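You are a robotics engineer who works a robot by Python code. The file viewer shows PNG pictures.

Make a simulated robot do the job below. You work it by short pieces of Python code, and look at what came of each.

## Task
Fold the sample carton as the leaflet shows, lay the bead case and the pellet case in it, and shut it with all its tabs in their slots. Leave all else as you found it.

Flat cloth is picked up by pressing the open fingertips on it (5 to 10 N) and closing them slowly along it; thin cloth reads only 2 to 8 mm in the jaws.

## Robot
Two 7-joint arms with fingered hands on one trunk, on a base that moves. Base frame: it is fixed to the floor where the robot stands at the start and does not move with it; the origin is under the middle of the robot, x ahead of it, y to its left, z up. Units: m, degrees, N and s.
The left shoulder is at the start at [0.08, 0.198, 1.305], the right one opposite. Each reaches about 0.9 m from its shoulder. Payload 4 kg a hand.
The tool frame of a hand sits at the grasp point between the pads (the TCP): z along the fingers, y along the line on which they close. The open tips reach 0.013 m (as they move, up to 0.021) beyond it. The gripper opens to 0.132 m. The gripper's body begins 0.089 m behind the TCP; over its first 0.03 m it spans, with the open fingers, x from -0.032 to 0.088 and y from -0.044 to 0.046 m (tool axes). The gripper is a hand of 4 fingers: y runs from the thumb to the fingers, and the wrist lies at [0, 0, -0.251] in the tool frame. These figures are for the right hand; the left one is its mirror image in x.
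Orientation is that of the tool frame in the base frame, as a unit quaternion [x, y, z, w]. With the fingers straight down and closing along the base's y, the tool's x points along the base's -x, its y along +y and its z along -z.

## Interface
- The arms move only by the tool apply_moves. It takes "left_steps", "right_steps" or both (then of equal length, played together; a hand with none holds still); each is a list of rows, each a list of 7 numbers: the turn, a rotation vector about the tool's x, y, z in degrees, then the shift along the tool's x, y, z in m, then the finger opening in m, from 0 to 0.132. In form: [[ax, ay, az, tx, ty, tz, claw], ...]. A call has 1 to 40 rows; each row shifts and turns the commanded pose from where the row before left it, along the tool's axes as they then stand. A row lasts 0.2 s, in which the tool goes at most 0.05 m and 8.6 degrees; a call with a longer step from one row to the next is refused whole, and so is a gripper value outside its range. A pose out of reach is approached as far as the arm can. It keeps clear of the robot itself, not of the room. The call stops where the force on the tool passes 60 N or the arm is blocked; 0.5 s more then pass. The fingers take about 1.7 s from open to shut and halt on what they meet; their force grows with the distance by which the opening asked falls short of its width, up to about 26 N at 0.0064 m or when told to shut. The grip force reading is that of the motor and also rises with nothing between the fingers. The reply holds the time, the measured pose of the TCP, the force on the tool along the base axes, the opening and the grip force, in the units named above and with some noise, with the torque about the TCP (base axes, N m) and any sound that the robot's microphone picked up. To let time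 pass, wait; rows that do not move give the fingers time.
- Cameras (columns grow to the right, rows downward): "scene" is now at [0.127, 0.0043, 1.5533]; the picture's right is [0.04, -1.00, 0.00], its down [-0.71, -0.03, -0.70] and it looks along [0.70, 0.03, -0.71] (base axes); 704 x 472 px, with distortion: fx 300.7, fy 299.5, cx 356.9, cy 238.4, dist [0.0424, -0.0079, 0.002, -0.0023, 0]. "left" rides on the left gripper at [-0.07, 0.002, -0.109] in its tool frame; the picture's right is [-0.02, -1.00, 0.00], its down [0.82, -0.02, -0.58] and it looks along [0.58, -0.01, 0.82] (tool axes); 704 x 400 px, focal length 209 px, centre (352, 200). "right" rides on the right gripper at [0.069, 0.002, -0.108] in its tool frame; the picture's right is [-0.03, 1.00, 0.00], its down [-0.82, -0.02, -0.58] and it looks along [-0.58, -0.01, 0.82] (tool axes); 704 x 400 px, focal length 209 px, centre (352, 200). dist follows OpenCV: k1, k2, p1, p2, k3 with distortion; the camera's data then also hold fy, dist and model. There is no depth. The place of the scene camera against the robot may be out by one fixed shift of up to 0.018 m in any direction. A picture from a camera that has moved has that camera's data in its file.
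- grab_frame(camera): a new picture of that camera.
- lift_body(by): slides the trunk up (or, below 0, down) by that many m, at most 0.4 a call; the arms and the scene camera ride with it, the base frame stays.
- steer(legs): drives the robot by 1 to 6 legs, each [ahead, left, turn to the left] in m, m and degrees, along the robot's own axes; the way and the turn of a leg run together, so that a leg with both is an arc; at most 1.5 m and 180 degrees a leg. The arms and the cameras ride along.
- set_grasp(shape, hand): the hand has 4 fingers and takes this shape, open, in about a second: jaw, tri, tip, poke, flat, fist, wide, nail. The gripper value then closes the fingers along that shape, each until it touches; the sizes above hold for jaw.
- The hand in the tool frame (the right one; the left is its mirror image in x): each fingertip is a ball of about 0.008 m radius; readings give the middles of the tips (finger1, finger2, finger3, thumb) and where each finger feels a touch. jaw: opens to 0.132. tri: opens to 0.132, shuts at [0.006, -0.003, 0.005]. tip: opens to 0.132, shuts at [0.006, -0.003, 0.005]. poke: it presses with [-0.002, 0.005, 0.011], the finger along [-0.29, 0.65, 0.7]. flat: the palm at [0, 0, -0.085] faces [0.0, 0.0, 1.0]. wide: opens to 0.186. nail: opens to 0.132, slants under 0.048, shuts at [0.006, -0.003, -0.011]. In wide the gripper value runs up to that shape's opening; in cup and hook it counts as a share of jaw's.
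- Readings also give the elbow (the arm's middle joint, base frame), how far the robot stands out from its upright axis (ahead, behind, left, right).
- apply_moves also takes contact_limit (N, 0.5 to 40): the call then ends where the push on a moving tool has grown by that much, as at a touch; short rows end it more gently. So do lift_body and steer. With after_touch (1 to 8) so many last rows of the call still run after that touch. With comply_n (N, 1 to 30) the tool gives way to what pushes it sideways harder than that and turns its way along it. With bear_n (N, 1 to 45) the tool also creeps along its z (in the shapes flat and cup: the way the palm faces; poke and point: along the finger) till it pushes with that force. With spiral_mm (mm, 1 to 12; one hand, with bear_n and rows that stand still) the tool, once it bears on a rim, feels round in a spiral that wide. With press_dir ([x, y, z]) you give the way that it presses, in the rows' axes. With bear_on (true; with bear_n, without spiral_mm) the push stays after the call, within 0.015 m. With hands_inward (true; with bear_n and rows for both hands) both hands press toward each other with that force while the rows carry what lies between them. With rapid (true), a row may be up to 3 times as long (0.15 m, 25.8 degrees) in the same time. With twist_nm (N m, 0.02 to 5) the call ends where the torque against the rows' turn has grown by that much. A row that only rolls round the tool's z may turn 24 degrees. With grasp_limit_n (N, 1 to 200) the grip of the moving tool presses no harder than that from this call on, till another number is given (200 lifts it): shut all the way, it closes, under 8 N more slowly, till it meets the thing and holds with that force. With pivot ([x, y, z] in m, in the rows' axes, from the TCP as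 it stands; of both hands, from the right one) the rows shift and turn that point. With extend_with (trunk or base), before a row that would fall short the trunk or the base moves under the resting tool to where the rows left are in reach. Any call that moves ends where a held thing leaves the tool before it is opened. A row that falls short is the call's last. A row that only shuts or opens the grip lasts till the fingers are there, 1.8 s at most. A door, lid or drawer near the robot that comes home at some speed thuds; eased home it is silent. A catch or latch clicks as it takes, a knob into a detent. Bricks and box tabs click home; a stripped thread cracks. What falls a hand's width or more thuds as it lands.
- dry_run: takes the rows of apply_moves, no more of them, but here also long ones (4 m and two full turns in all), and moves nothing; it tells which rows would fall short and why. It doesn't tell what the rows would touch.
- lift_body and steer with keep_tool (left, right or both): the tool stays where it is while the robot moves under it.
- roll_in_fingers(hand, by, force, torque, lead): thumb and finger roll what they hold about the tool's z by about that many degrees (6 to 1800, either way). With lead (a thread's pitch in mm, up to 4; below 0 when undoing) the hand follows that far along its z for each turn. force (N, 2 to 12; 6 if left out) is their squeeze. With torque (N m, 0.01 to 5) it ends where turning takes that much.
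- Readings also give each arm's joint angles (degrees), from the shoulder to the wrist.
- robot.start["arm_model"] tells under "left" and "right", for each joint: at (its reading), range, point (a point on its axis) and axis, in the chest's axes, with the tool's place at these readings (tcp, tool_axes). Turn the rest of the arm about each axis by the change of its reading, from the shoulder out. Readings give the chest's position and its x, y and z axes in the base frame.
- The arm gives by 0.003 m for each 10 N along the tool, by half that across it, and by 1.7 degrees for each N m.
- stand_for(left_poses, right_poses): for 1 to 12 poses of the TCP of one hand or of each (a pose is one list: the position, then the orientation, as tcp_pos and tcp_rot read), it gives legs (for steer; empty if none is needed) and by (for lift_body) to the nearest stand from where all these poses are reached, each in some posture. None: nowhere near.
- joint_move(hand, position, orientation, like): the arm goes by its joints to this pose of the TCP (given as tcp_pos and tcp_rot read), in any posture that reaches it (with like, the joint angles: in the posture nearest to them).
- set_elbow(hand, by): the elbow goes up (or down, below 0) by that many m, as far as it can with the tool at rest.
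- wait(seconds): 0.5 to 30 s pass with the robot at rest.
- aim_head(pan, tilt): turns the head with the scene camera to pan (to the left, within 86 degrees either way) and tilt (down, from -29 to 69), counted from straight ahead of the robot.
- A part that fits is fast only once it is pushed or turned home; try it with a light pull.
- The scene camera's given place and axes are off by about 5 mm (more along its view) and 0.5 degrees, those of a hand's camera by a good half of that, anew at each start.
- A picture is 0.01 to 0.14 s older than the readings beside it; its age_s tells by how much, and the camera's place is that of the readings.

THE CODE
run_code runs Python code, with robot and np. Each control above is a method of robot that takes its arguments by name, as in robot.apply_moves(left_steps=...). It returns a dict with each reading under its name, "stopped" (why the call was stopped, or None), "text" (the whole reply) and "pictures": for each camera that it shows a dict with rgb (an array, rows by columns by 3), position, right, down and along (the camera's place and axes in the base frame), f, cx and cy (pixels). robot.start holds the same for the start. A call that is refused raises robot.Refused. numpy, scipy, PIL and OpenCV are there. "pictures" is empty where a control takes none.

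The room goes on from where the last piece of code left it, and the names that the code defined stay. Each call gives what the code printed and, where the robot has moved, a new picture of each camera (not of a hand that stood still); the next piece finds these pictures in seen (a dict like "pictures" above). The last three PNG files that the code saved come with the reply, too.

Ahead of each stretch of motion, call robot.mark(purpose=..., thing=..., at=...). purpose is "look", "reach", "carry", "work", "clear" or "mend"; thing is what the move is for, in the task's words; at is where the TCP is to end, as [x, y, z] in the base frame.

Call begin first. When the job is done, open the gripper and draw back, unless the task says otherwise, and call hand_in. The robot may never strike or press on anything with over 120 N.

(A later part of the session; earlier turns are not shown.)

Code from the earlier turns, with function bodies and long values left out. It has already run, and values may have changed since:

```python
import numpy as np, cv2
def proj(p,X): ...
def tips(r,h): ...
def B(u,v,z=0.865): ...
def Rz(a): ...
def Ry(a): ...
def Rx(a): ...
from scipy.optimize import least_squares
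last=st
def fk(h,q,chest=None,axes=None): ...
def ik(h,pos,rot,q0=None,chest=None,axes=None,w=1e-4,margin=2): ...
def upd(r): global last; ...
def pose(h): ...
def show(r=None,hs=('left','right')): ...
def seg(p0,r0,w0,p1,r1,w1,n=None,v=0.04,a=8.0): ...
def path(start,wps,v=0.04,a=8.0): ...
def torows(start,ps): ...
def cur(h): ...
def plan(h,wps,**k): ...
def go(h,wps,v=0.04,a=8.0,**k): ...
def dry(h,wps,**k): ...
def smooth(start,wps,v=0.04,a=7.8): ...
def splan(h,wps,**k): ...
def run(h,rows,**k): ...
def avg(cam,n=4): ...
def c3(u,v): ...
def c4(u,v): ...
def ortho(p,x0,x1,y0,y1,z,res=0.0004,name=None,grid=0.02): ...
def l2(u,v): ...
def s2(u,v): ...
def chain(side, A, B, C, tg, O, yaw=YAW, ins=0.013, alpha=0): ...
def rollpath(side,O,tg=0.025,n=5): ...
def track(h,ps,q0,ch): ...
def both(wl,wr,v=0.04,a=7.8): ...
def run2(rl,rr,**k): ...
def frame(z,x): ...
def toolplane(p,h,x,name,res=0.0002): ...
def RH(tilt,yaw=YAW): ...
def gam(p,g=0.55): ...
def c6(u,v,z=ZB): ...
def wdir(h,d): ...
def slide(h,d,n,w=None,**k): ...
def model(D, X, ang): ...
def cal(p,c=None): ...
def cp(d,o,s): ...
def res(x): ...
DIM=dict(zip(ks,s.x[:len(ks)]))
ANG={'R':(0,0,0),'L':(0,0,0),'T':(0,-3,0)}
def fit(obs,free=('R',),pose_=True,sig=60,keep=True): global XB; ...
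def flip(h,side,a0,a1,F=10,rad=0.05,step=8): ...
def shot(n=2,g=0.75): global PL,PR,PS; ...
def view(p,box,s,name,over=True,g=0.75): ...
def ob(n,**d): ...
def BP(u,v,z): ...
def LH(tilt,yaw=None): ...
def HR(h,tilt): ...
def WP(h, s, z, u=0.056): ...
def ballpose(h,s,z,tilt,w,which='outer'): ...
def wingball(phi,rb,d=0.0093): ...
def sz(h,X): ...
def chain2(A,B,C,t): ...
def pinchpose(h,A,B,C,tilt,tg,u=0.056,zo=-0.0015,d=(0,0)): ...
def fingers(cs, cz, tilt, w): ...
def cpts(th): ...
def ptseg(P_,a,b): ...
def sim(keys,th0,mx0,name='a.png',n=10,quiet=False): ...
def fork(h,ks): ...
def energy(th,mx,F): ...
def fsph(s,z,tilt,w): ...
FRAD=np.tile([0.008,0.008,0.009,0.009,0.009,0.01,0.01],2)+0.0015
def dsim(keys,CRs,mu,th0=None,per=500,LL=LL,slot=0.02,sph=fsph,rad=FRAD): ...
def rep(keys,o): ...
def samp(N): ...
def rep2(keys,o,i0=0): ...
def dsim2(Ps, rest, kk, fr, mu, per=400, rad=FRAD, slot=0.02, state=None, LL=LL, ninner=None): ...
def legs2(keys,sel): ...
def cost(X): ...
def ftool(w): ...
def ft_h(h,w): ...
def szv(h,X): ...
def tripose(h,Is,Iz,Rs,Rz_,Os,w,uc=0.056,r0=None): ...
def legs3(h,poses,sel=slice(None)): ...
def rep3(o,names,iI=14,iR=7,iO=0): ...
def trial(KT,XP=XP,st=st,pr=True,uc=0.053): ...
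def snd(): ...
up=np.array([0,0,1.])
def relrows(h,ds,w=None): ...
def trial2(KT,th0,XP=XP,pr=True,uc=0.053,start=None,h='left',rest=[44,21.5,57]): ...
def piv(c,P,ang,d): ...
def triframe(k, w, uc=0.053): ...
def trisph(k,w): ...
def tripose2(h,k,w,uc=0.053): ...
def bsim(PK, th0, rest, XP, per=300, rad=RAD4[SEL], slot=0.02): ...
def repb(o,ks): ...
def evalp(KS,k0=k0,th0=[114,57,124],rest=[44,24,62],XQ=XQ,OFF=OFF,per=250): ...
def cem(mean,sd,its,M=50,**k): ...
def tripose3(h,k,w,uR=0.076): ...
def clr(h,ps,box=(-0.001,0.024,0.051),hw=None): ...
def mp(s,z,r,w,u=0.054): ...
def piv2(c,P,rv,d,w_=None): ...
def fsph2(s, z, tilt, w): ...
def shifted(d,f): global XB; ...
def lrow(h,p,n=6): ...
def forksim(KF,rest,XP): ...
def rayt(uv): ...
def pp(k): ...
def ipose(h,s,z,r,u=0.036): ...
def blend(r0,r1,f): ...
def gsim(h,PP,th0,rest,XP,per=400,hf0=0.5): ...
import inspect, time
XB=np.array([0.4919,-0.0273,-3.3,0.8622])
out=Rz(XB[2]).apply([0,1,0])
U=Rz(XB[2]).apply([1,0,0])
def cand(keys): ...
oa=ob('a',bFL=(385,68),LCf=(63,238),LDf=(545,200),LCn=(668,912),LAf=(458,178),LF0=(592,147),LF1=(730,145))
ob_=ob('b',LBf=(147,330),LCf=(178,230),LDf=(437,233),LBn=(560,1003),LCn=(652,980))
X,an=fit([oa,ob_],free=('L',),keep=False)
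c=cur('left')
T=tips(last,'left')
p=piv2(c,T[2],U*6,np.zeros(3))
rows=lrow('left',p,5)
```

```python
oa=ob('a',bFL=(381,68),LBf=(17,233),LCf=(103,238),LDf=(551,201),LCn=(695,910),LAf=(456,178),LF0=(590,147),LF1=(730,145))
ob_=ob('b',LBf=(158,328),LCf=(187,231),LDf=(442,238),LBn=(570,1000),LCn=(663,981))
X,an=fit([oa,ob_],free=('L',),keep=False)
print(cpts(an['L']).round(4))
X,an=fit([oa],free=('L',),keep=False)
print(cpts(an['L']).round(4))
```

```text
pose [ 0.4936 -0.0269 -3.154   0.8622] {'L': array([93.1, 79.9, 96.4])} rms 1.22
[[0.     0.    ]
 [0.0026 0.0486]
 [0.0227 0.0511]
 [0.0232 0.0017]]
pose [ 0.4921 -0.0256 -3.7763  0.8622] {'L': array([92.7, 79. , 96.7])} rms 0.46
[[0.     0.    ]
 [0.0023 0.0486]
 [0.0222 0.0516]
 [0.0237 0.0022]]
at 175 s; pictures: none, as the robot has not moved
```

```python
c=cur('left');T=tips(last,'left')
p=piv2(c,T[0],out*8,out*0.0025-up*0.001)
rows=lrow('left',p,6)
print(robot.dry_run(left_steps=rows)['text'][:100])
robot.mark(purpose='work',thing='sample carton: press the left tabs into their slots',at=[float(x) for x in p[0]])
run('left',rows);show();snd()
print(szv('left',tips(last,'left')).round(4))
shot(3);view(PR,(0,50,220,250),5,'a.png',False);view(PL,(250,70,430,280),5,'b.png',False)
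```

```text
every row is in reach
left fingertips at the last pose, as now bent (base frame): [[0.575, 0.103, 0.
t 176.8 stopped None base [0.004, 0.0471, -0.0] chest [0.0061, 0.0446, 1.3993]
left pos [0.5478, 0.1018, 0.9098] x [-0.59  0.8  -0.06] z [ 0.46  0.28 -0.85] F [1.7, -0.5, 14.0] w 0.0364 gf 0.1 q [-31.5, 0.7, 21.9, 79.9, 118.5, 105.1, -146.7]
right pos [0.5411, -0.0917, 0.9046] x [ 1.   -0.07 -0.02] z [-0.01  0.16 -0.99] F [0.5, -1.4, 7.6] w 0.015 gf 23.8 q [-2.5, 4.6, 36.9, 59.6, 145.0, 125.9, -125.9]
left_touch: [[-0.0131, 0.0258, 0.0135], [0.0146, 0.0243, 0.0135], [0.0232, -0.0211, 0.007], -]
right_touch: [[0.0183, 0.0023, -0.0002], [-0.0192, 0.0021, -0.0004], [-0.0182, -0.0014, 0.0001], [0.018, -0.0011, 0.0023]]
left joints allow a turn about the tool's z of: [30.0, -320.0]
stops so far: 1
[]
[[ 0.0237  0.0586  0.0783]
 [-0.0044  0.0571  0.0555]
 [ 0.0257  0.0299  0.0225]
 [ 0.0544  0.0311  0.0465]]
at 177 s; pictures: scene, left, a.png, b.png
```

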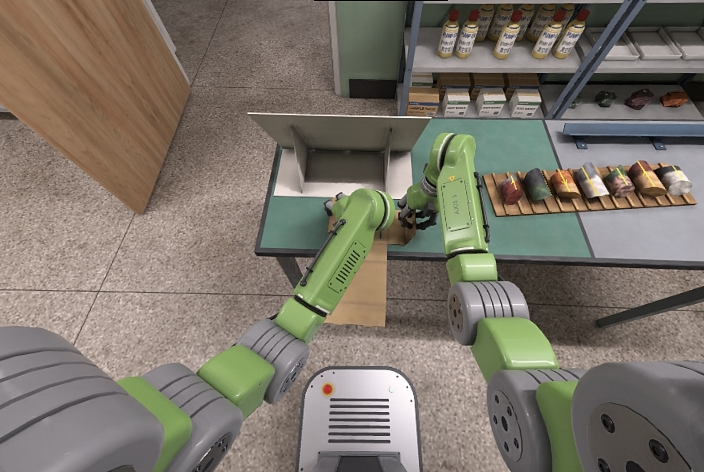

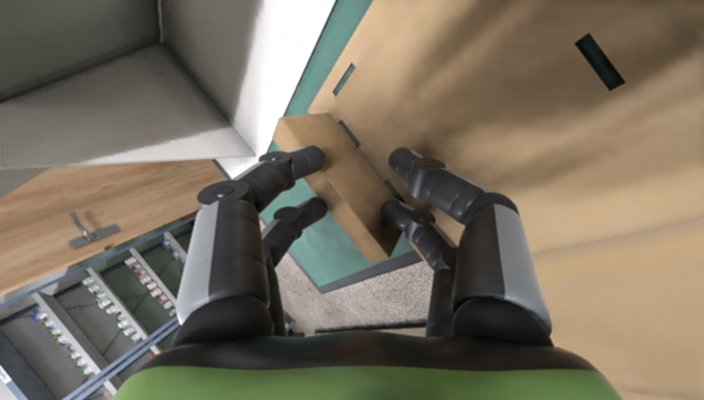

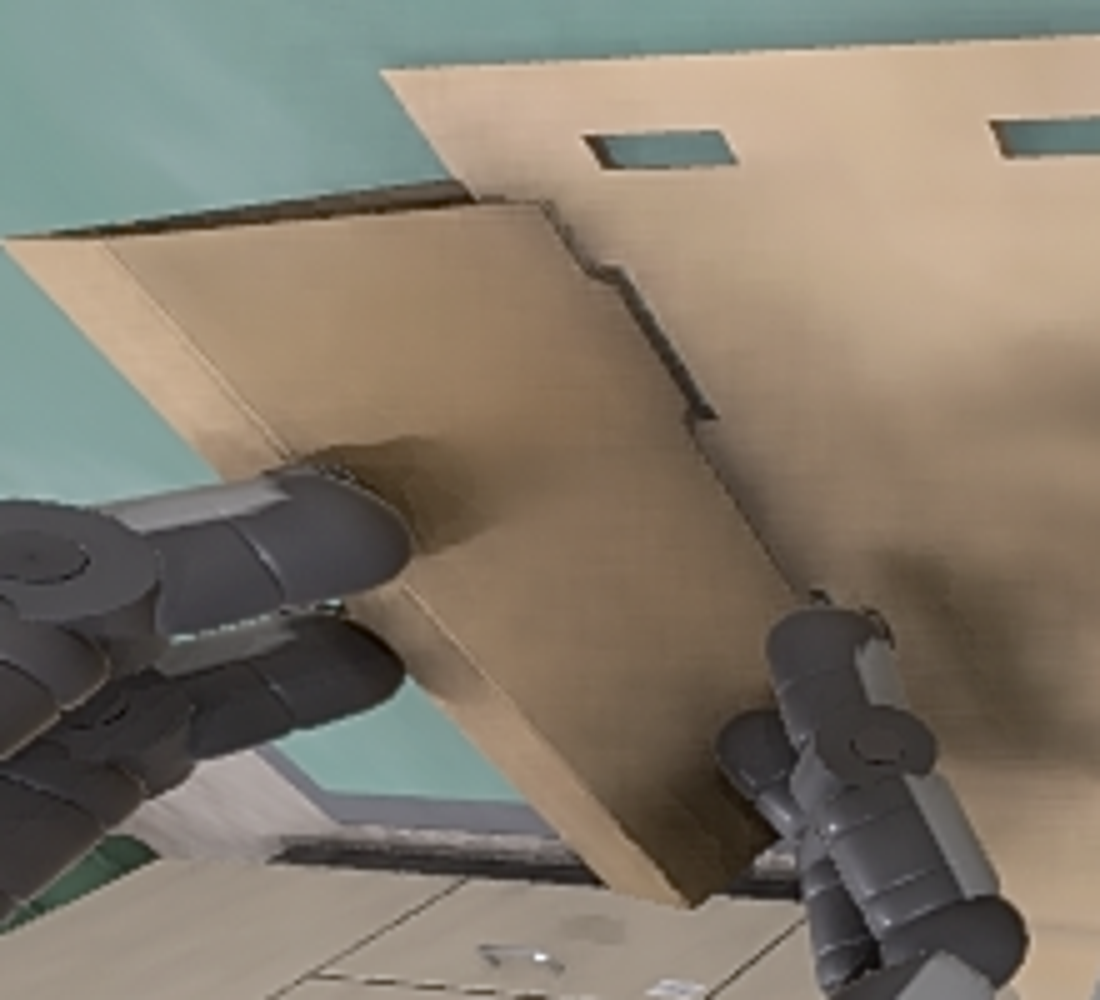

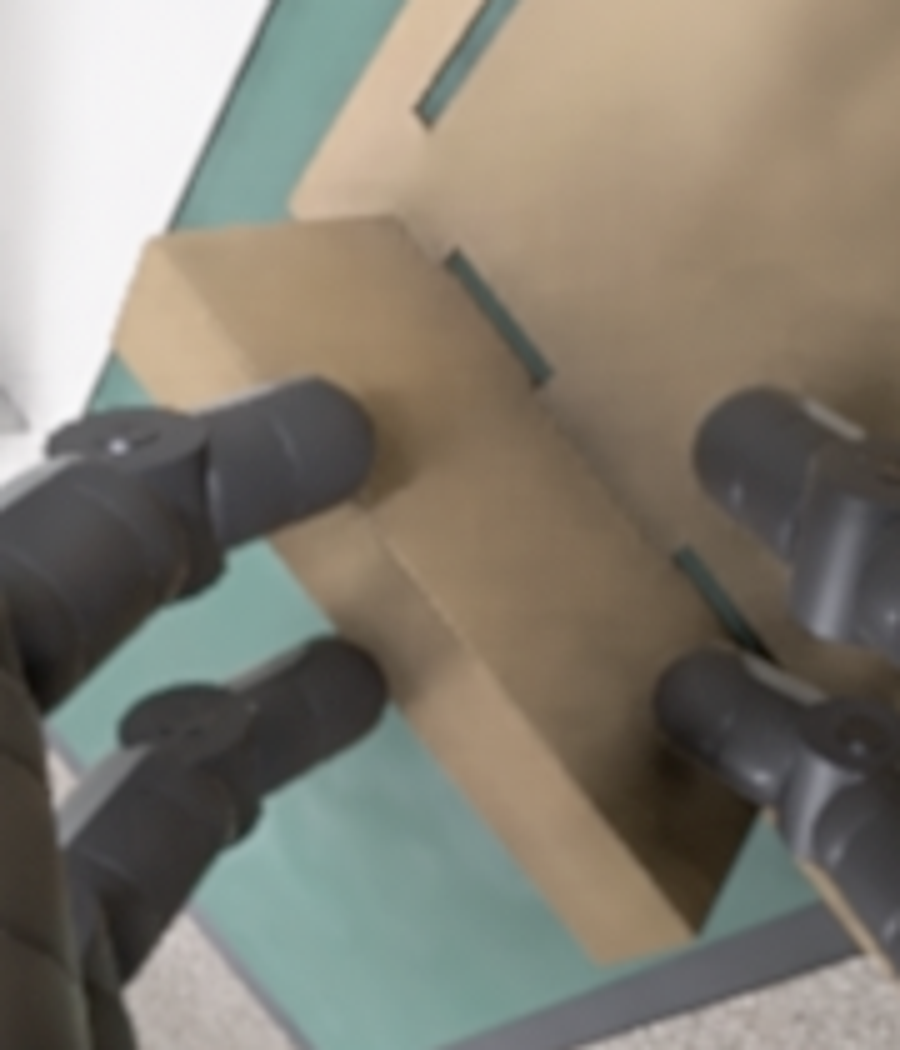

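```python
oa=ob('a',bFL=(381,72),LBf=(3,239),LCf=(105,241),LDf=(538,205),LCn=(692,907),LAf=(456,181),LF0=(592,151),LF1=(730,148))
ob_=ob('b',LBf=(113,345),LCf=(150,242),LDf=(393,218),LBn=(600,967),LCn=(697,938),LS3=(450,257),LS2=(542,380),LS1=(680,552))
X,an=fit([oa,ob_],free=('L',),keep=False)
print(cpts(an['L']).round(4))
X,an=fit([oa],free=('L',),keep=False)
print(cpts(an['L']).round(4))
shot(8);view(PR,(95,75,195,190),9,'a.png',False);view(PL,(315,100,415,215),9,'b.png',False)
```

```text
pose [ 0.4904 -0.0253 -3.9579  0.8622] {'L': array([88.3, 89.6, 93.4])} rms 1.09
[[ 0.      0.    ]
 [-0.0014  0.0487]
 [ 0.0188  0.0494]
 [ 0.0176  0.    ]]
pose [ 0.4904 -0.0257 -3.8838  0.8622] {'L': array([89.9, 85.7, 95.5])} rms 0.52
[[ 0.      0.    ]
 [-0.0001  0.0487]
 [ 0.0201  0.0502]
 [ 0.0191  0.0008]]
at 177 s; pictures: a.png, b.png
```

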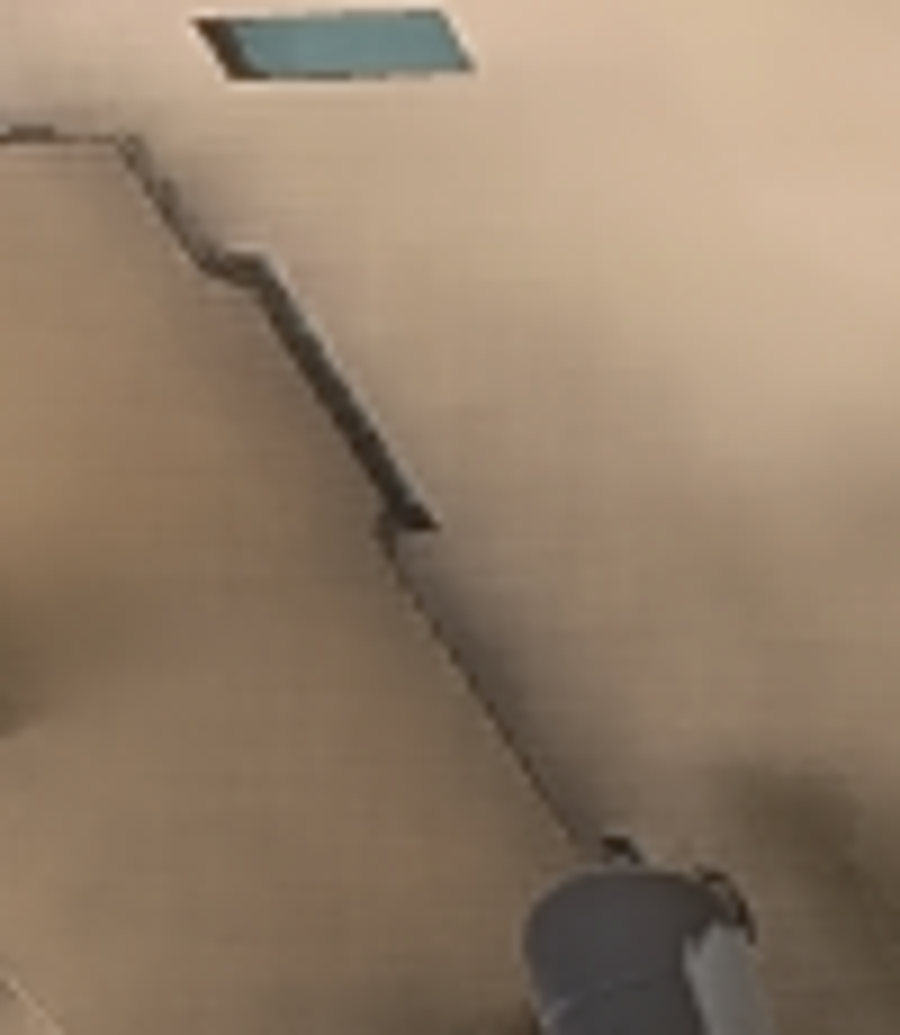

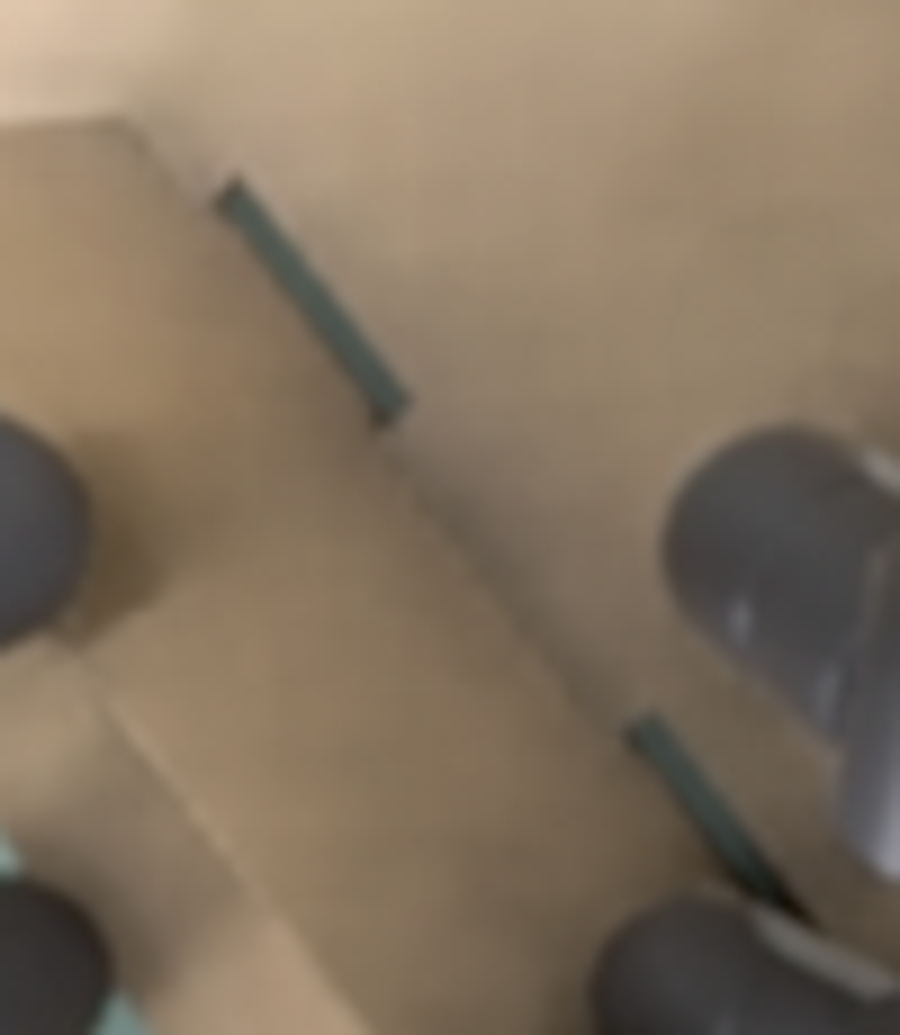

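```python
robot.mark(purpose='mend',thing='sample carton: bring the left tabs over their slots',at=[float(x) for x in pose('left')[0]-out*0.0023+up*0.001])
run('left',relrows('left',[up*0.002-out*0.0006]*3+[up*0.0005-out*0.0005]));show();snd()
print(szv('left',tips(last,'left')).round(4))
shot(5);view(PR,(95,75,195,190),9,'a.png',False);view(PL,(250,70,430,280),5,'b.png',False)
```

```text
t 178.1 stopped None base [0.004, 0.0471, -0.0] chest [0.0078, 0.0447, 1.4001]
left pos [0.5463, 0.099, 0.9106] x [-0.59  0.8  -0.05] z [ 0.45  0.27 -0.85] F [1.2, 0.2, 4.5] w 0.0355 gf 0.1 q [-31.4, 0.7, 22.4, 79.9, 118.6, 106.1, -147.6]
right pos [0.5413, -0.0915, 0.9046] x [ 1.   -0.07 -0.02] z [-0.01  0.16 -0.99] F [-0.3, -1.2, 6.4] w 0.015 gf 24.0 q [-2.5, 4.4, 37.1, 59.7, 144.9, 126.0, -126.1]
left_touch: [[-0.0145, 0.0238, 0.0152], [0.0158, 0.0243, 0.0135], [0.0238, -0.0235, 0.0067], -]
right_touch: [[0.0178, 0.0017, -0.0003], [-0.0194, 0.0027, 0.0003], [-0.0189, -0.0009, 0.0006], [0.018, -0.0016, 0.0019]]
left joints allow a turn about the tool's z of: [20.0, -320.0]
stops so far: 1
[]
[[ 0.0271  0.0576  0.0779]
 [-0.0009  0.0564  0.053 ]
 [ 0.029   0.0291  0.0207]
 [ 0.0574  0.0321  0.0451]]
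at 178 s; pictures: scene, a.png, b.png
```

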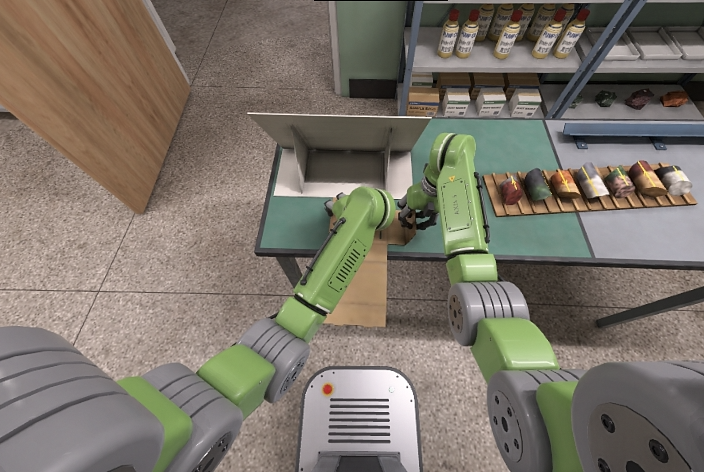

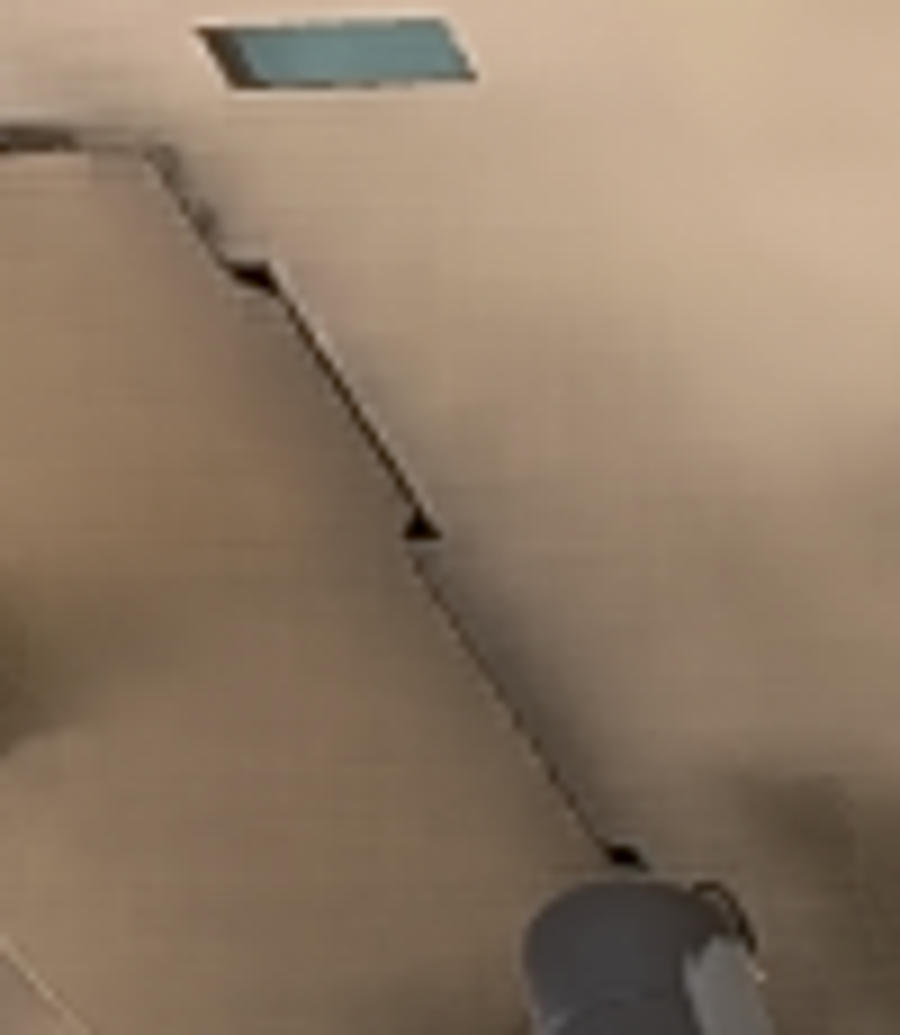

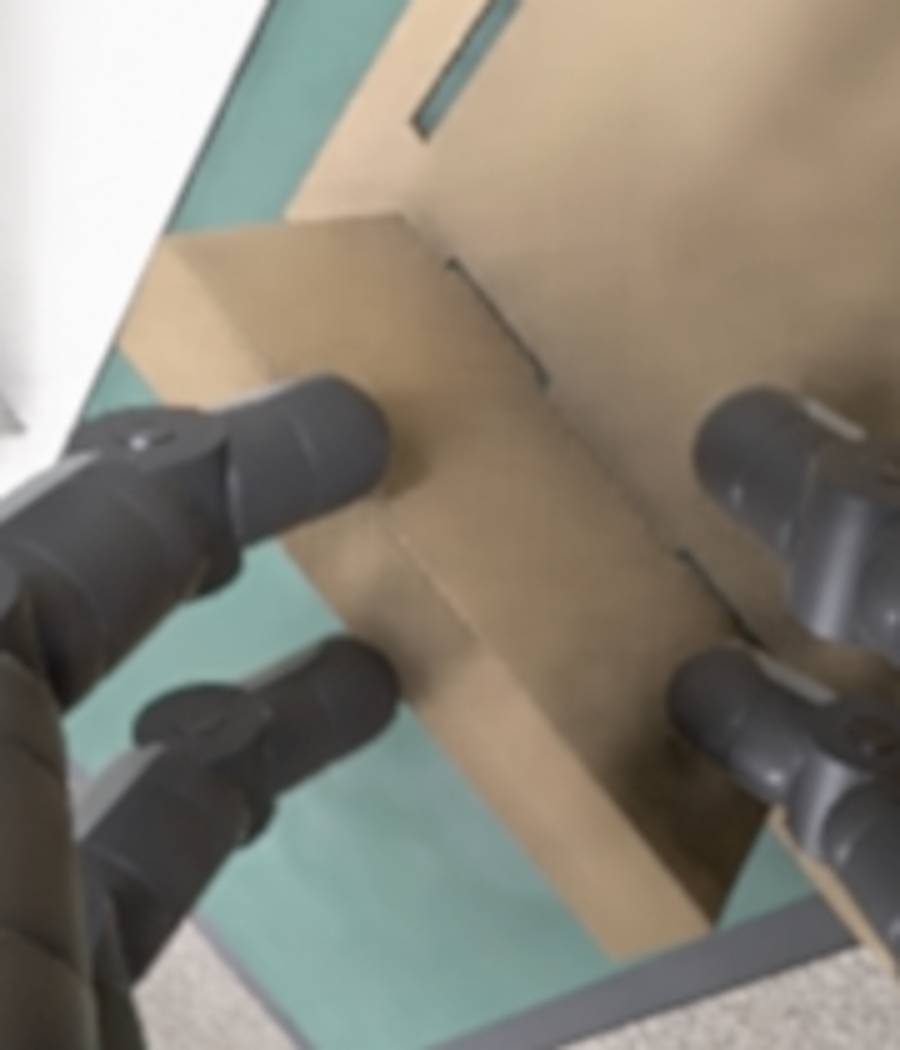

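```python
c=cur('left');T=tips(last,'left')
p=piv2(c,T[0],out*3+U*1.5,-up*0.008)
robot.mark(purpose='work',thing='sample carton: press the left tabs home',at=[float(x) for x in p[0]])
run('left',lrow('left',p,5));show();snd()
print(szv('left',tips(last,'left')).round(4))
shot(5);view(PR,(95,75,195,190),9,'a.png',False);view(PL,(250,70,430,280),5,'b.png',False)
```

```text
t 179.8 stopped None base [0.004, 0.0471, -0.0] chest [0.0059, 0.0458, 1.3995]
left pos [0.5453, 0.0995, 0.9095] x [-0.6  0.8 -0. ] z [ 0.41  0.3  -0.86] F [-2.0, -0.2, 14.0] w 0.0372 gf 0.1 q [-31.5, 3.0, 22.5, 76.7, 116.9, 109.2, -150.1]
right pos [0.5412, -0.0916, 0.9045] x [ 1.   -0.07 -0.02] z [-0.01  0.16 -0.99] F [1.0, -0.4, 6.4] w 0.015 gf 23.7 q [-2.5, 4.7, 36.8, 59.5, 145.1, 125.7, -126.0]
left_touch: [[-0.0132, 0.0264, 0.0132], [0.0149, 0.0256, 0.0131], [0.0236, -0.0225, 0.0077], -]
right_touch: [[0.0184, 0.0026, -0.0002], [-0.0189, 0.0018, -0.0004], [-0.0179, -0.0006, -0.0003], [0.0182, -0.0015, 0.0018]]
left joints allow a turn about the tool's z of: [20.0, -320.0]
heard: click, click
stops so far: 1
['heard: click, click']
[[ 0.0261  0.0568  0.0775]
 [-0.001   0.0567  0.0536]
 [ 0.0272  0.0311  0.0193]
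 [ 0.0565  0.0303  0.0432]]
at 180 s; pictures: scene, left, a.png, b.png
```

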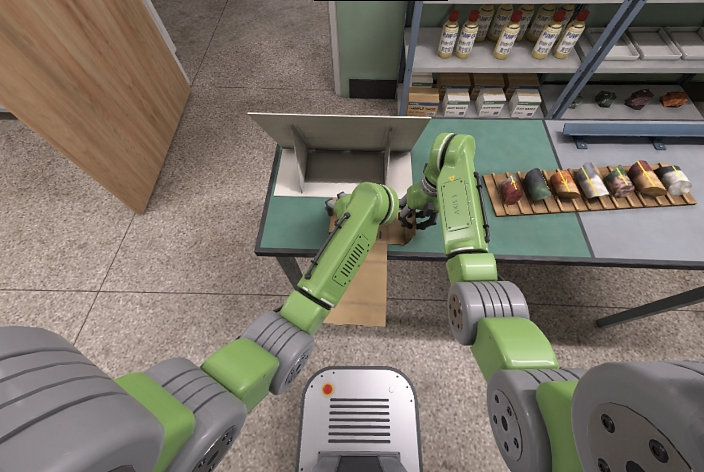

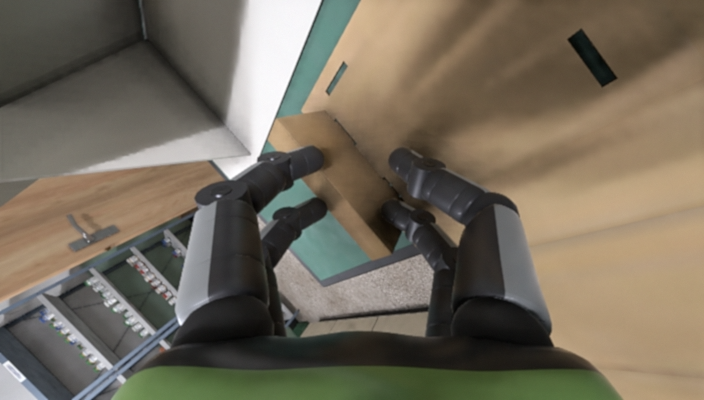

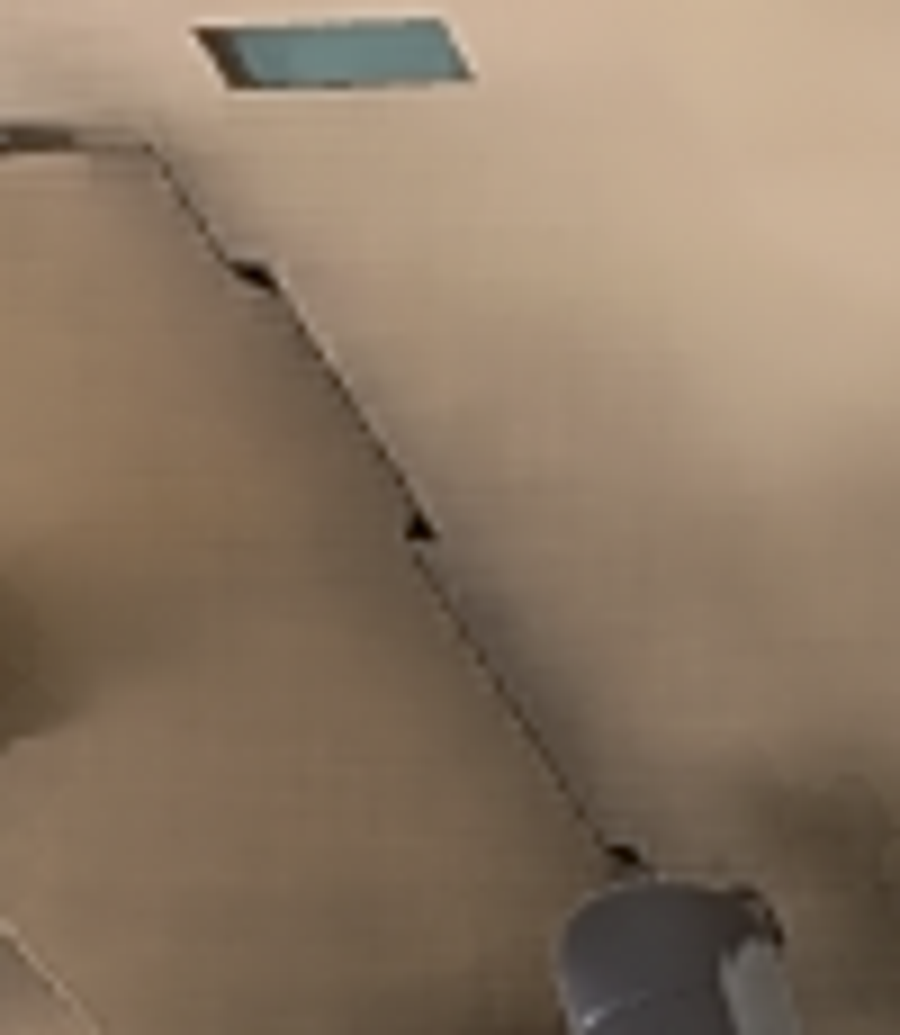

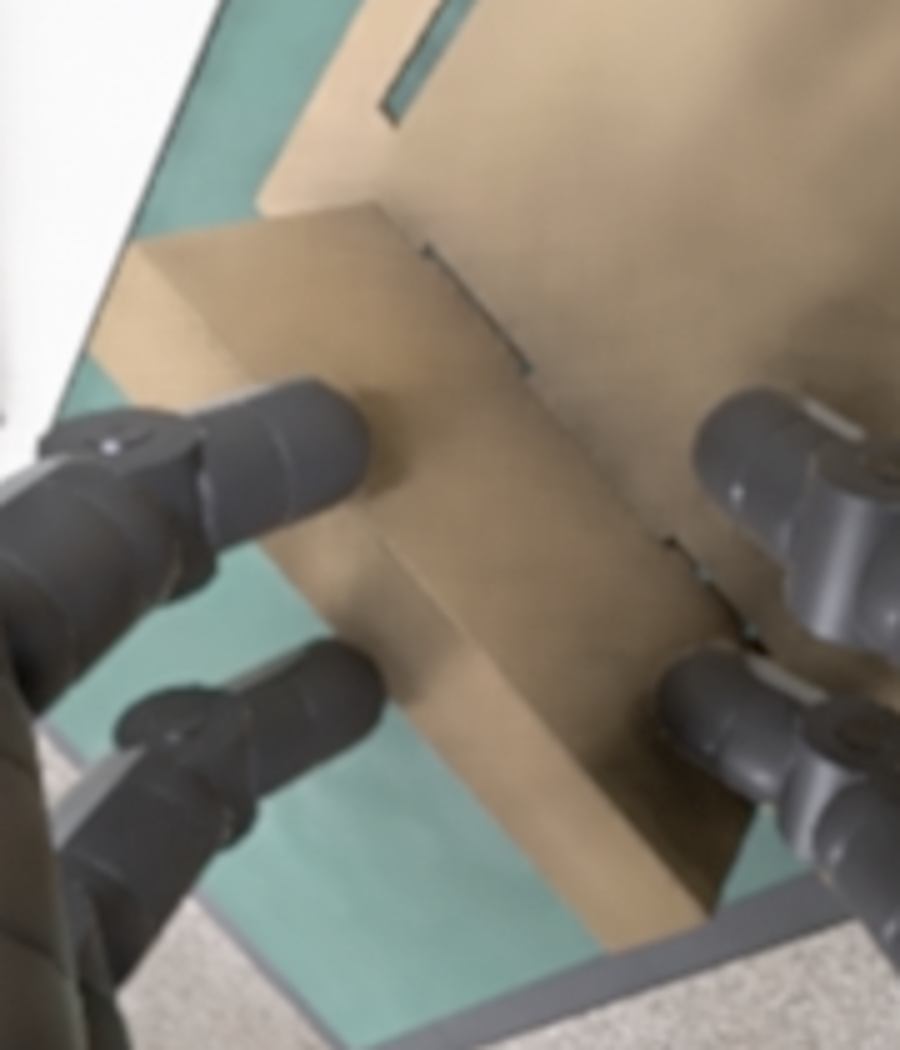

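```python
shot(3)
view(PR,(0,30,420,330),2.6,'a.png',True)
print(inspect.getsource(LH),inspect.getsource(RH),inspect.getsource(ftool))
print(FRAD, ftool(0.022).round(3)[:7])
c=cur('left')
hov=(np.array([0.548,0.175,0.965]),LH(-20),0.05)
ps=[(c[0]+up*0.004-out*0.001,c[1],0.042),(c[0]+up*0.012-out*0.002,c[1],0.05),(c[0]+up*0.04-out*0.002,c[1],0.05),(c[0]+up*0.06+out*0.015,blend(c[1],hov[1],0.3),0.05),hov]
print(clr('left',smooth(c,ps,v=0.02,a=7.8)))
```

```text
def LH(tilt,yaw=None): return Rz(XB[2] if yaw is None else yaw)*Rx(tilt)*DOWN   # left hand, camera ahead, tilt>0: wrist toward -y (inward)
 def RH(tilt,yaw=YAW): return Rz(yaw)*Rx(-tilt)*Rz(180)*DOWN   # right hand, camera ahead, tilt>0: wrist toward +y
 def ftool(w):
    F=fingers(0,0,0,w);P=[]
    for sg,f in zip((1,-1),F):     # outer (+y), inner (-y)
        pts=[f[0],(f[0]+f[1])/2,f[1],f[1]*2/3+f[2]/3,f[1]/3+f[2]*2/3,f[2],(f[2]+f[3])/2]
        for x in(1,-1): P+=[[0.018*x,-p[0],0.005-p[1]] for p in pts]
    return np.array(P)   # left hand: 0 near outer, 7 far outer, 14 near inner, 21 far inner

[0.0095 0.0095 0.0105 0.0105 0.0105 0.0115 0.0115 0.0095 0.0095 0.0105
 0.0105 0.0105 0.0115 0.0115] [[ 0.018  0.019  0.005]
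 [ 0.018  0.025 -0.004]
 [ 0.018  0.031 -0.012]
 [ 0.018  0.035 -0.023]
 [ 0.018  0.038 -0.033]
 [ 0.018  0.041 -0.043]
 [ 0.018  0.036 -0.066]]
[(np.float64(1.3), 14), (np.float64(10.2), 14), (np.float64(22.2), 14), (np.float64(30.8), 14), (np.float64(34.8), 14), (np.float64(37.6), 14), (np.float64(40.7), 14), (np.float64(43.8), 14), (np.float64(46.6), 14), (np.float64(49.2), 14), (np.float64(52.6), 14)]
at 180 s; pictures: a.png
```

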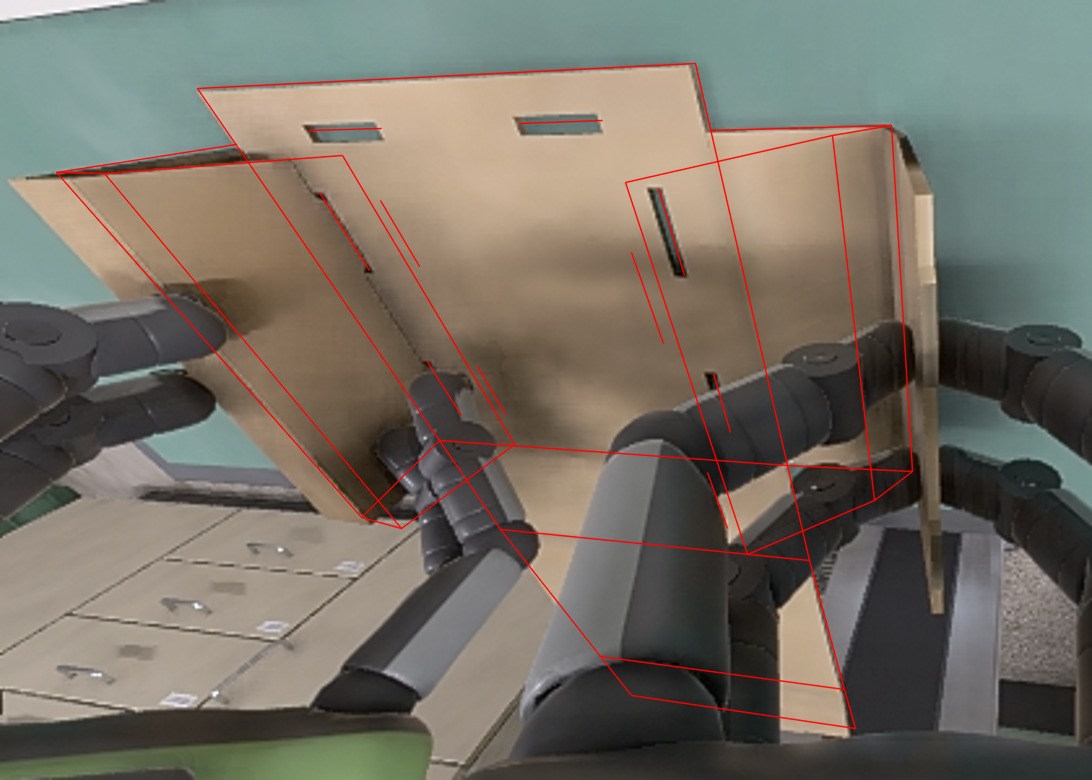

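```python
ANG['L']=(93,87,93);ANG['R']=(0,66,14)
c=cur('left')
hov=(np.array([0.548,0.16,0.955]),LH(-18),0.05)
r0=relrows('left',[up*0.004]*2)
ps=[(c[0]+up*0.004-out*0.001,c[1],0.043),(c[0]+up*0.012-out*0.002,c[1],0.05),(c[0]+up*0.04-out*0.001,c[1],0.05)]
rows=r0+torows(c,ps)+torows(ps[-1],smooth(ps[-1],[hov],v=0.03,a=7.8))
print(len(rows),robot.dry_run(left_steps=rows)['text'][:300])
robot.mark(purpose='clear',thing='sample carton: left wall',at=[float(x) for x in hov[0]])
run('left',rows);show();snd()
shot(3);view(PR,(0,30,420,330),2.6,'a.png',True)
```

```text
14 every row is in reach
left fingertips at the last pose, as now bent (base frame): [[0.567, 0.184, 0.941], [0.531, 0.185, 0.942], [0.528, 0.136, 0.959], [0.565, 0.134, 0.958]]
t 183.1 stopped None base [0.004, 0.0471, -0.0] chest [0.009, 0.0451, 1.3993]
left pos [0.5482, 0.1621, 0.9544] x [-1.    0.06  0.02] z [-0.03 -0.32 -0.95] F [-0.7, -0.4, 0.7] w 0.0495 gf 0.1 q [-0.3, 12.5, 25.6, 71.3, 143.9, 142.5, -141.9]
right pos [0.5425, -0.0897, 0.9036] x [ 1.   -0.07 -0.02] z [-0.01  0.16 -0.99] F [0.8, -0.8, 4.1] w 0.0153 gf 23.7 q [-2.6, 4.2, 37.1, 59.8, 145.0, 125.9, -125.9]
right_touch: [[0.018, 0.0027, 0.0002], [-0.0179, 0.0021, -0.0001], [-0.0187, -0.0013, 0.0011], [0.0194, -0.0008, 0.0022]]
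left joints allow a turn about the tool's z of: [30.0, -310.0]
stops so far: 1
[]
at 183 s; pictures: scene, left, a.png
```

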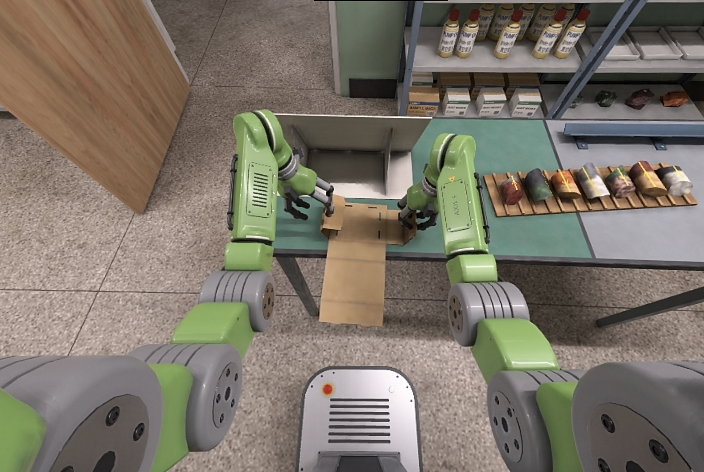

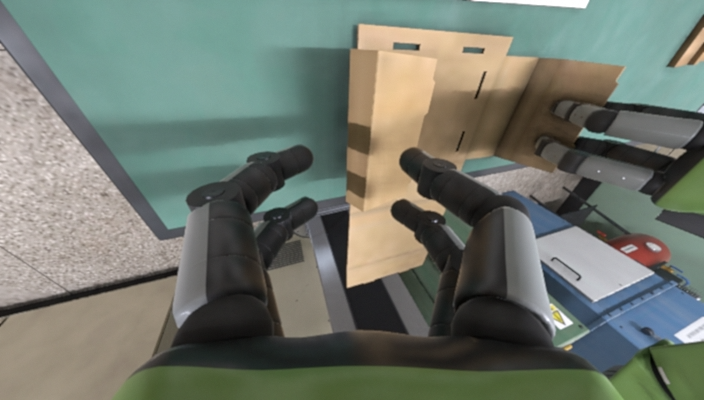

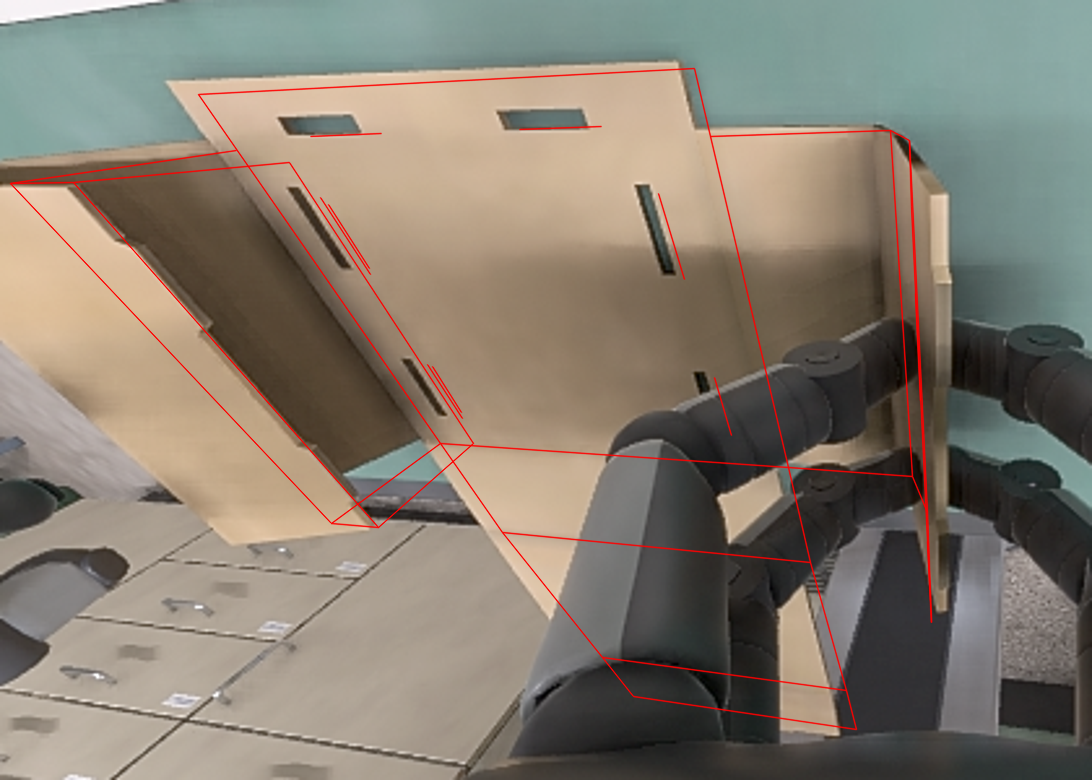

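```python
shot(5)
view(PL,(330,10,640,230),3.5,'a.png',False)
view(PS,(305,180,430,260),8,'b.png',False)
view(PR,(0,30,420,330),2.6,'c.png',False)
```

```text
at 183 s; pictures: a.png, b.png, c.png
```

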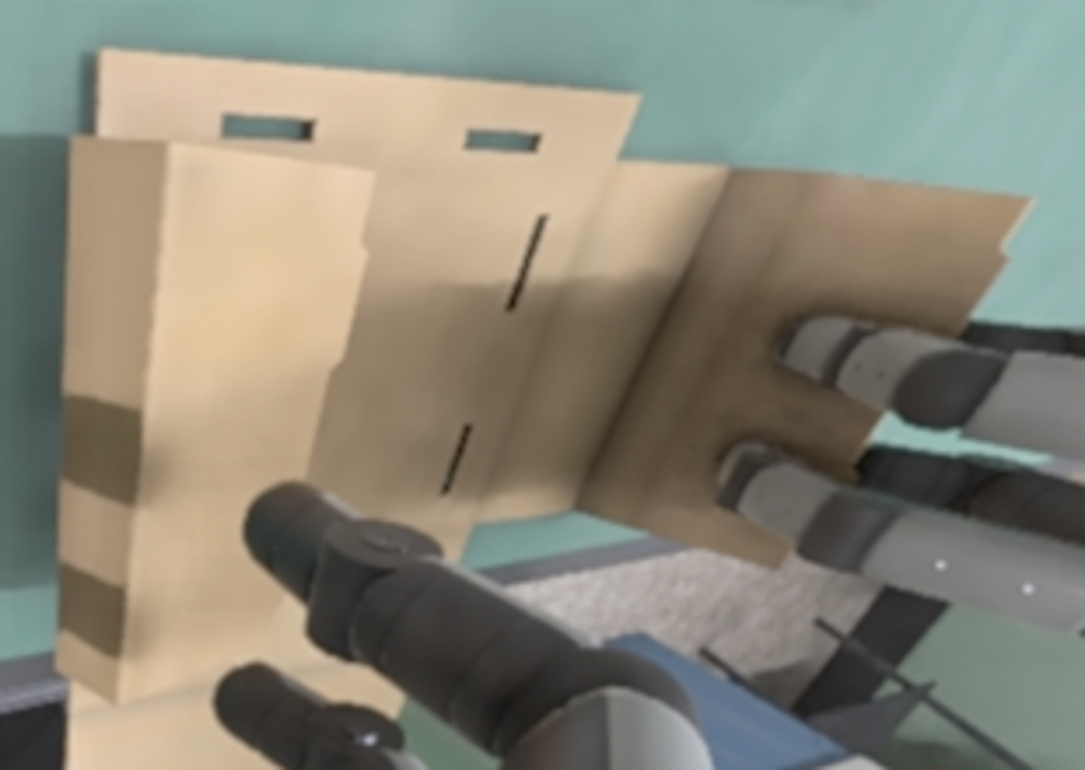

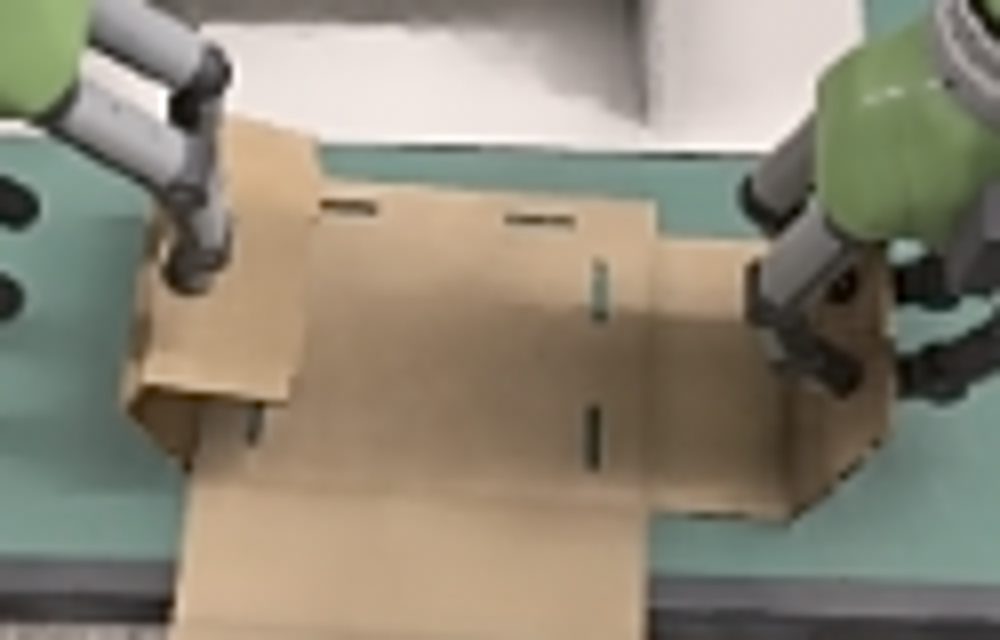

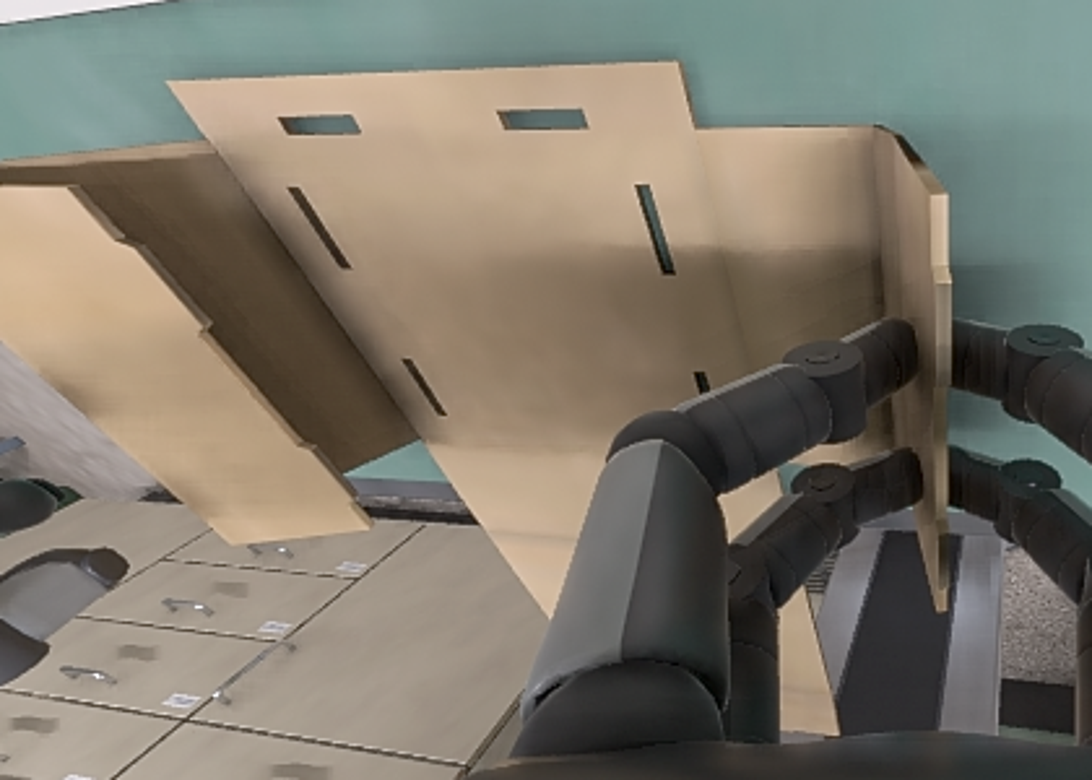

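```python
oa=ob('a',bFL=(100,48),bFR=(642,95),LBf=(73,137),LCf=(165,142),LDf=(376,171),LBn=(55,668),LCn=(116,705),RAf=(618,160),RBf=(731,166),RBn=(576,510),RDf=(1032,198),RDn=(782,569),RS3=(544,214),RS2=(511,309),RS1=(468,425),RS0=(444,493),LF0=(223,126),LF1=(314,130))
ob_=ob('b',bFR=(656,202),RAf=(655,240),RAn=(649,512),RBn=(789,519),LAn=(188,470),LBn=(128,410),LCn=(150,385),LDn=(292,402),LDf=(315,140),RS0=(592,468),RS1=(593,405),RS2=(598,320),RS3=(600,260))
oc=ob('c',bFL=(166,81),bFR=(680,62),RAf=(695,128),RBf=(878,126),LAf=(207,142),LAn=(420,438),LDf=(76,186),LDn=(372,527),LCn=(234,545),LS3=(294,187),LS2=(347,268),LS1=(406,359),LS0=(441,415),RS3=(642,185),RS2=(669,274),RS1=(699,372))
def fit6(obs,free=('L','R'),sig=60):
    def un(x):
        an=dict(ANG);an.update({f:tuple(x[6+3*i:9+3*i]) for i,f in enumerate(free)});m=model(DIM,np.array([0,0,0,0.]),an)
        Rm=Rz(x[2])*Rx(x[4])*Ry(x[5]);return {k:np.array([x[0],x[1],x[3]])+Rm.apply(v) for k,v in m.items()}
    x0=np.r_[XB,0,0,np.ravel([ANG[f] for f in free])]
    def r(x):
        m=un(x);o_=[]
        for p,o in obs: o_+=list((proj(cal(p),np.array([m[k] for k in o]))-np.array(list(o.values()))).ravel())
        return np.r_[o_,(x-x0)/np.r_[.02,.02,10,0.005,10,10,[sig]*(len(x)-6)]]
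    s=least_squares(r,x0,x_scale=np.r_[.001,.001,1,.001,1,1,[3]*(len(x0)-6)])
    print(s.x[:6].round(4),s.x[6:].round(1),'rms',np.sqrt(np.mean(s.fun**2)).round(2));return s.x
ANG['L']=(60,60,60)
x=fit6([oa,ob_,oc])
fit([oa,ob_,oc],free=('L','R'),keep=False)
```

```text
[ 0.4937 -0.0227 -3.8202  0.8623  1.0687 -0.056 ] [64.4 56.2 71.6  0.  54.5 19.1] rms 0.6
pose [ 0.4937 -0.0218 -3.9201  0.8622] {'L': array([68.4, 47.6, 76. ]), 'R': array([-0.6, 53.9, 17.8])} rms 1.14
at 183 s; pictures: none, as the robot has not moved
```

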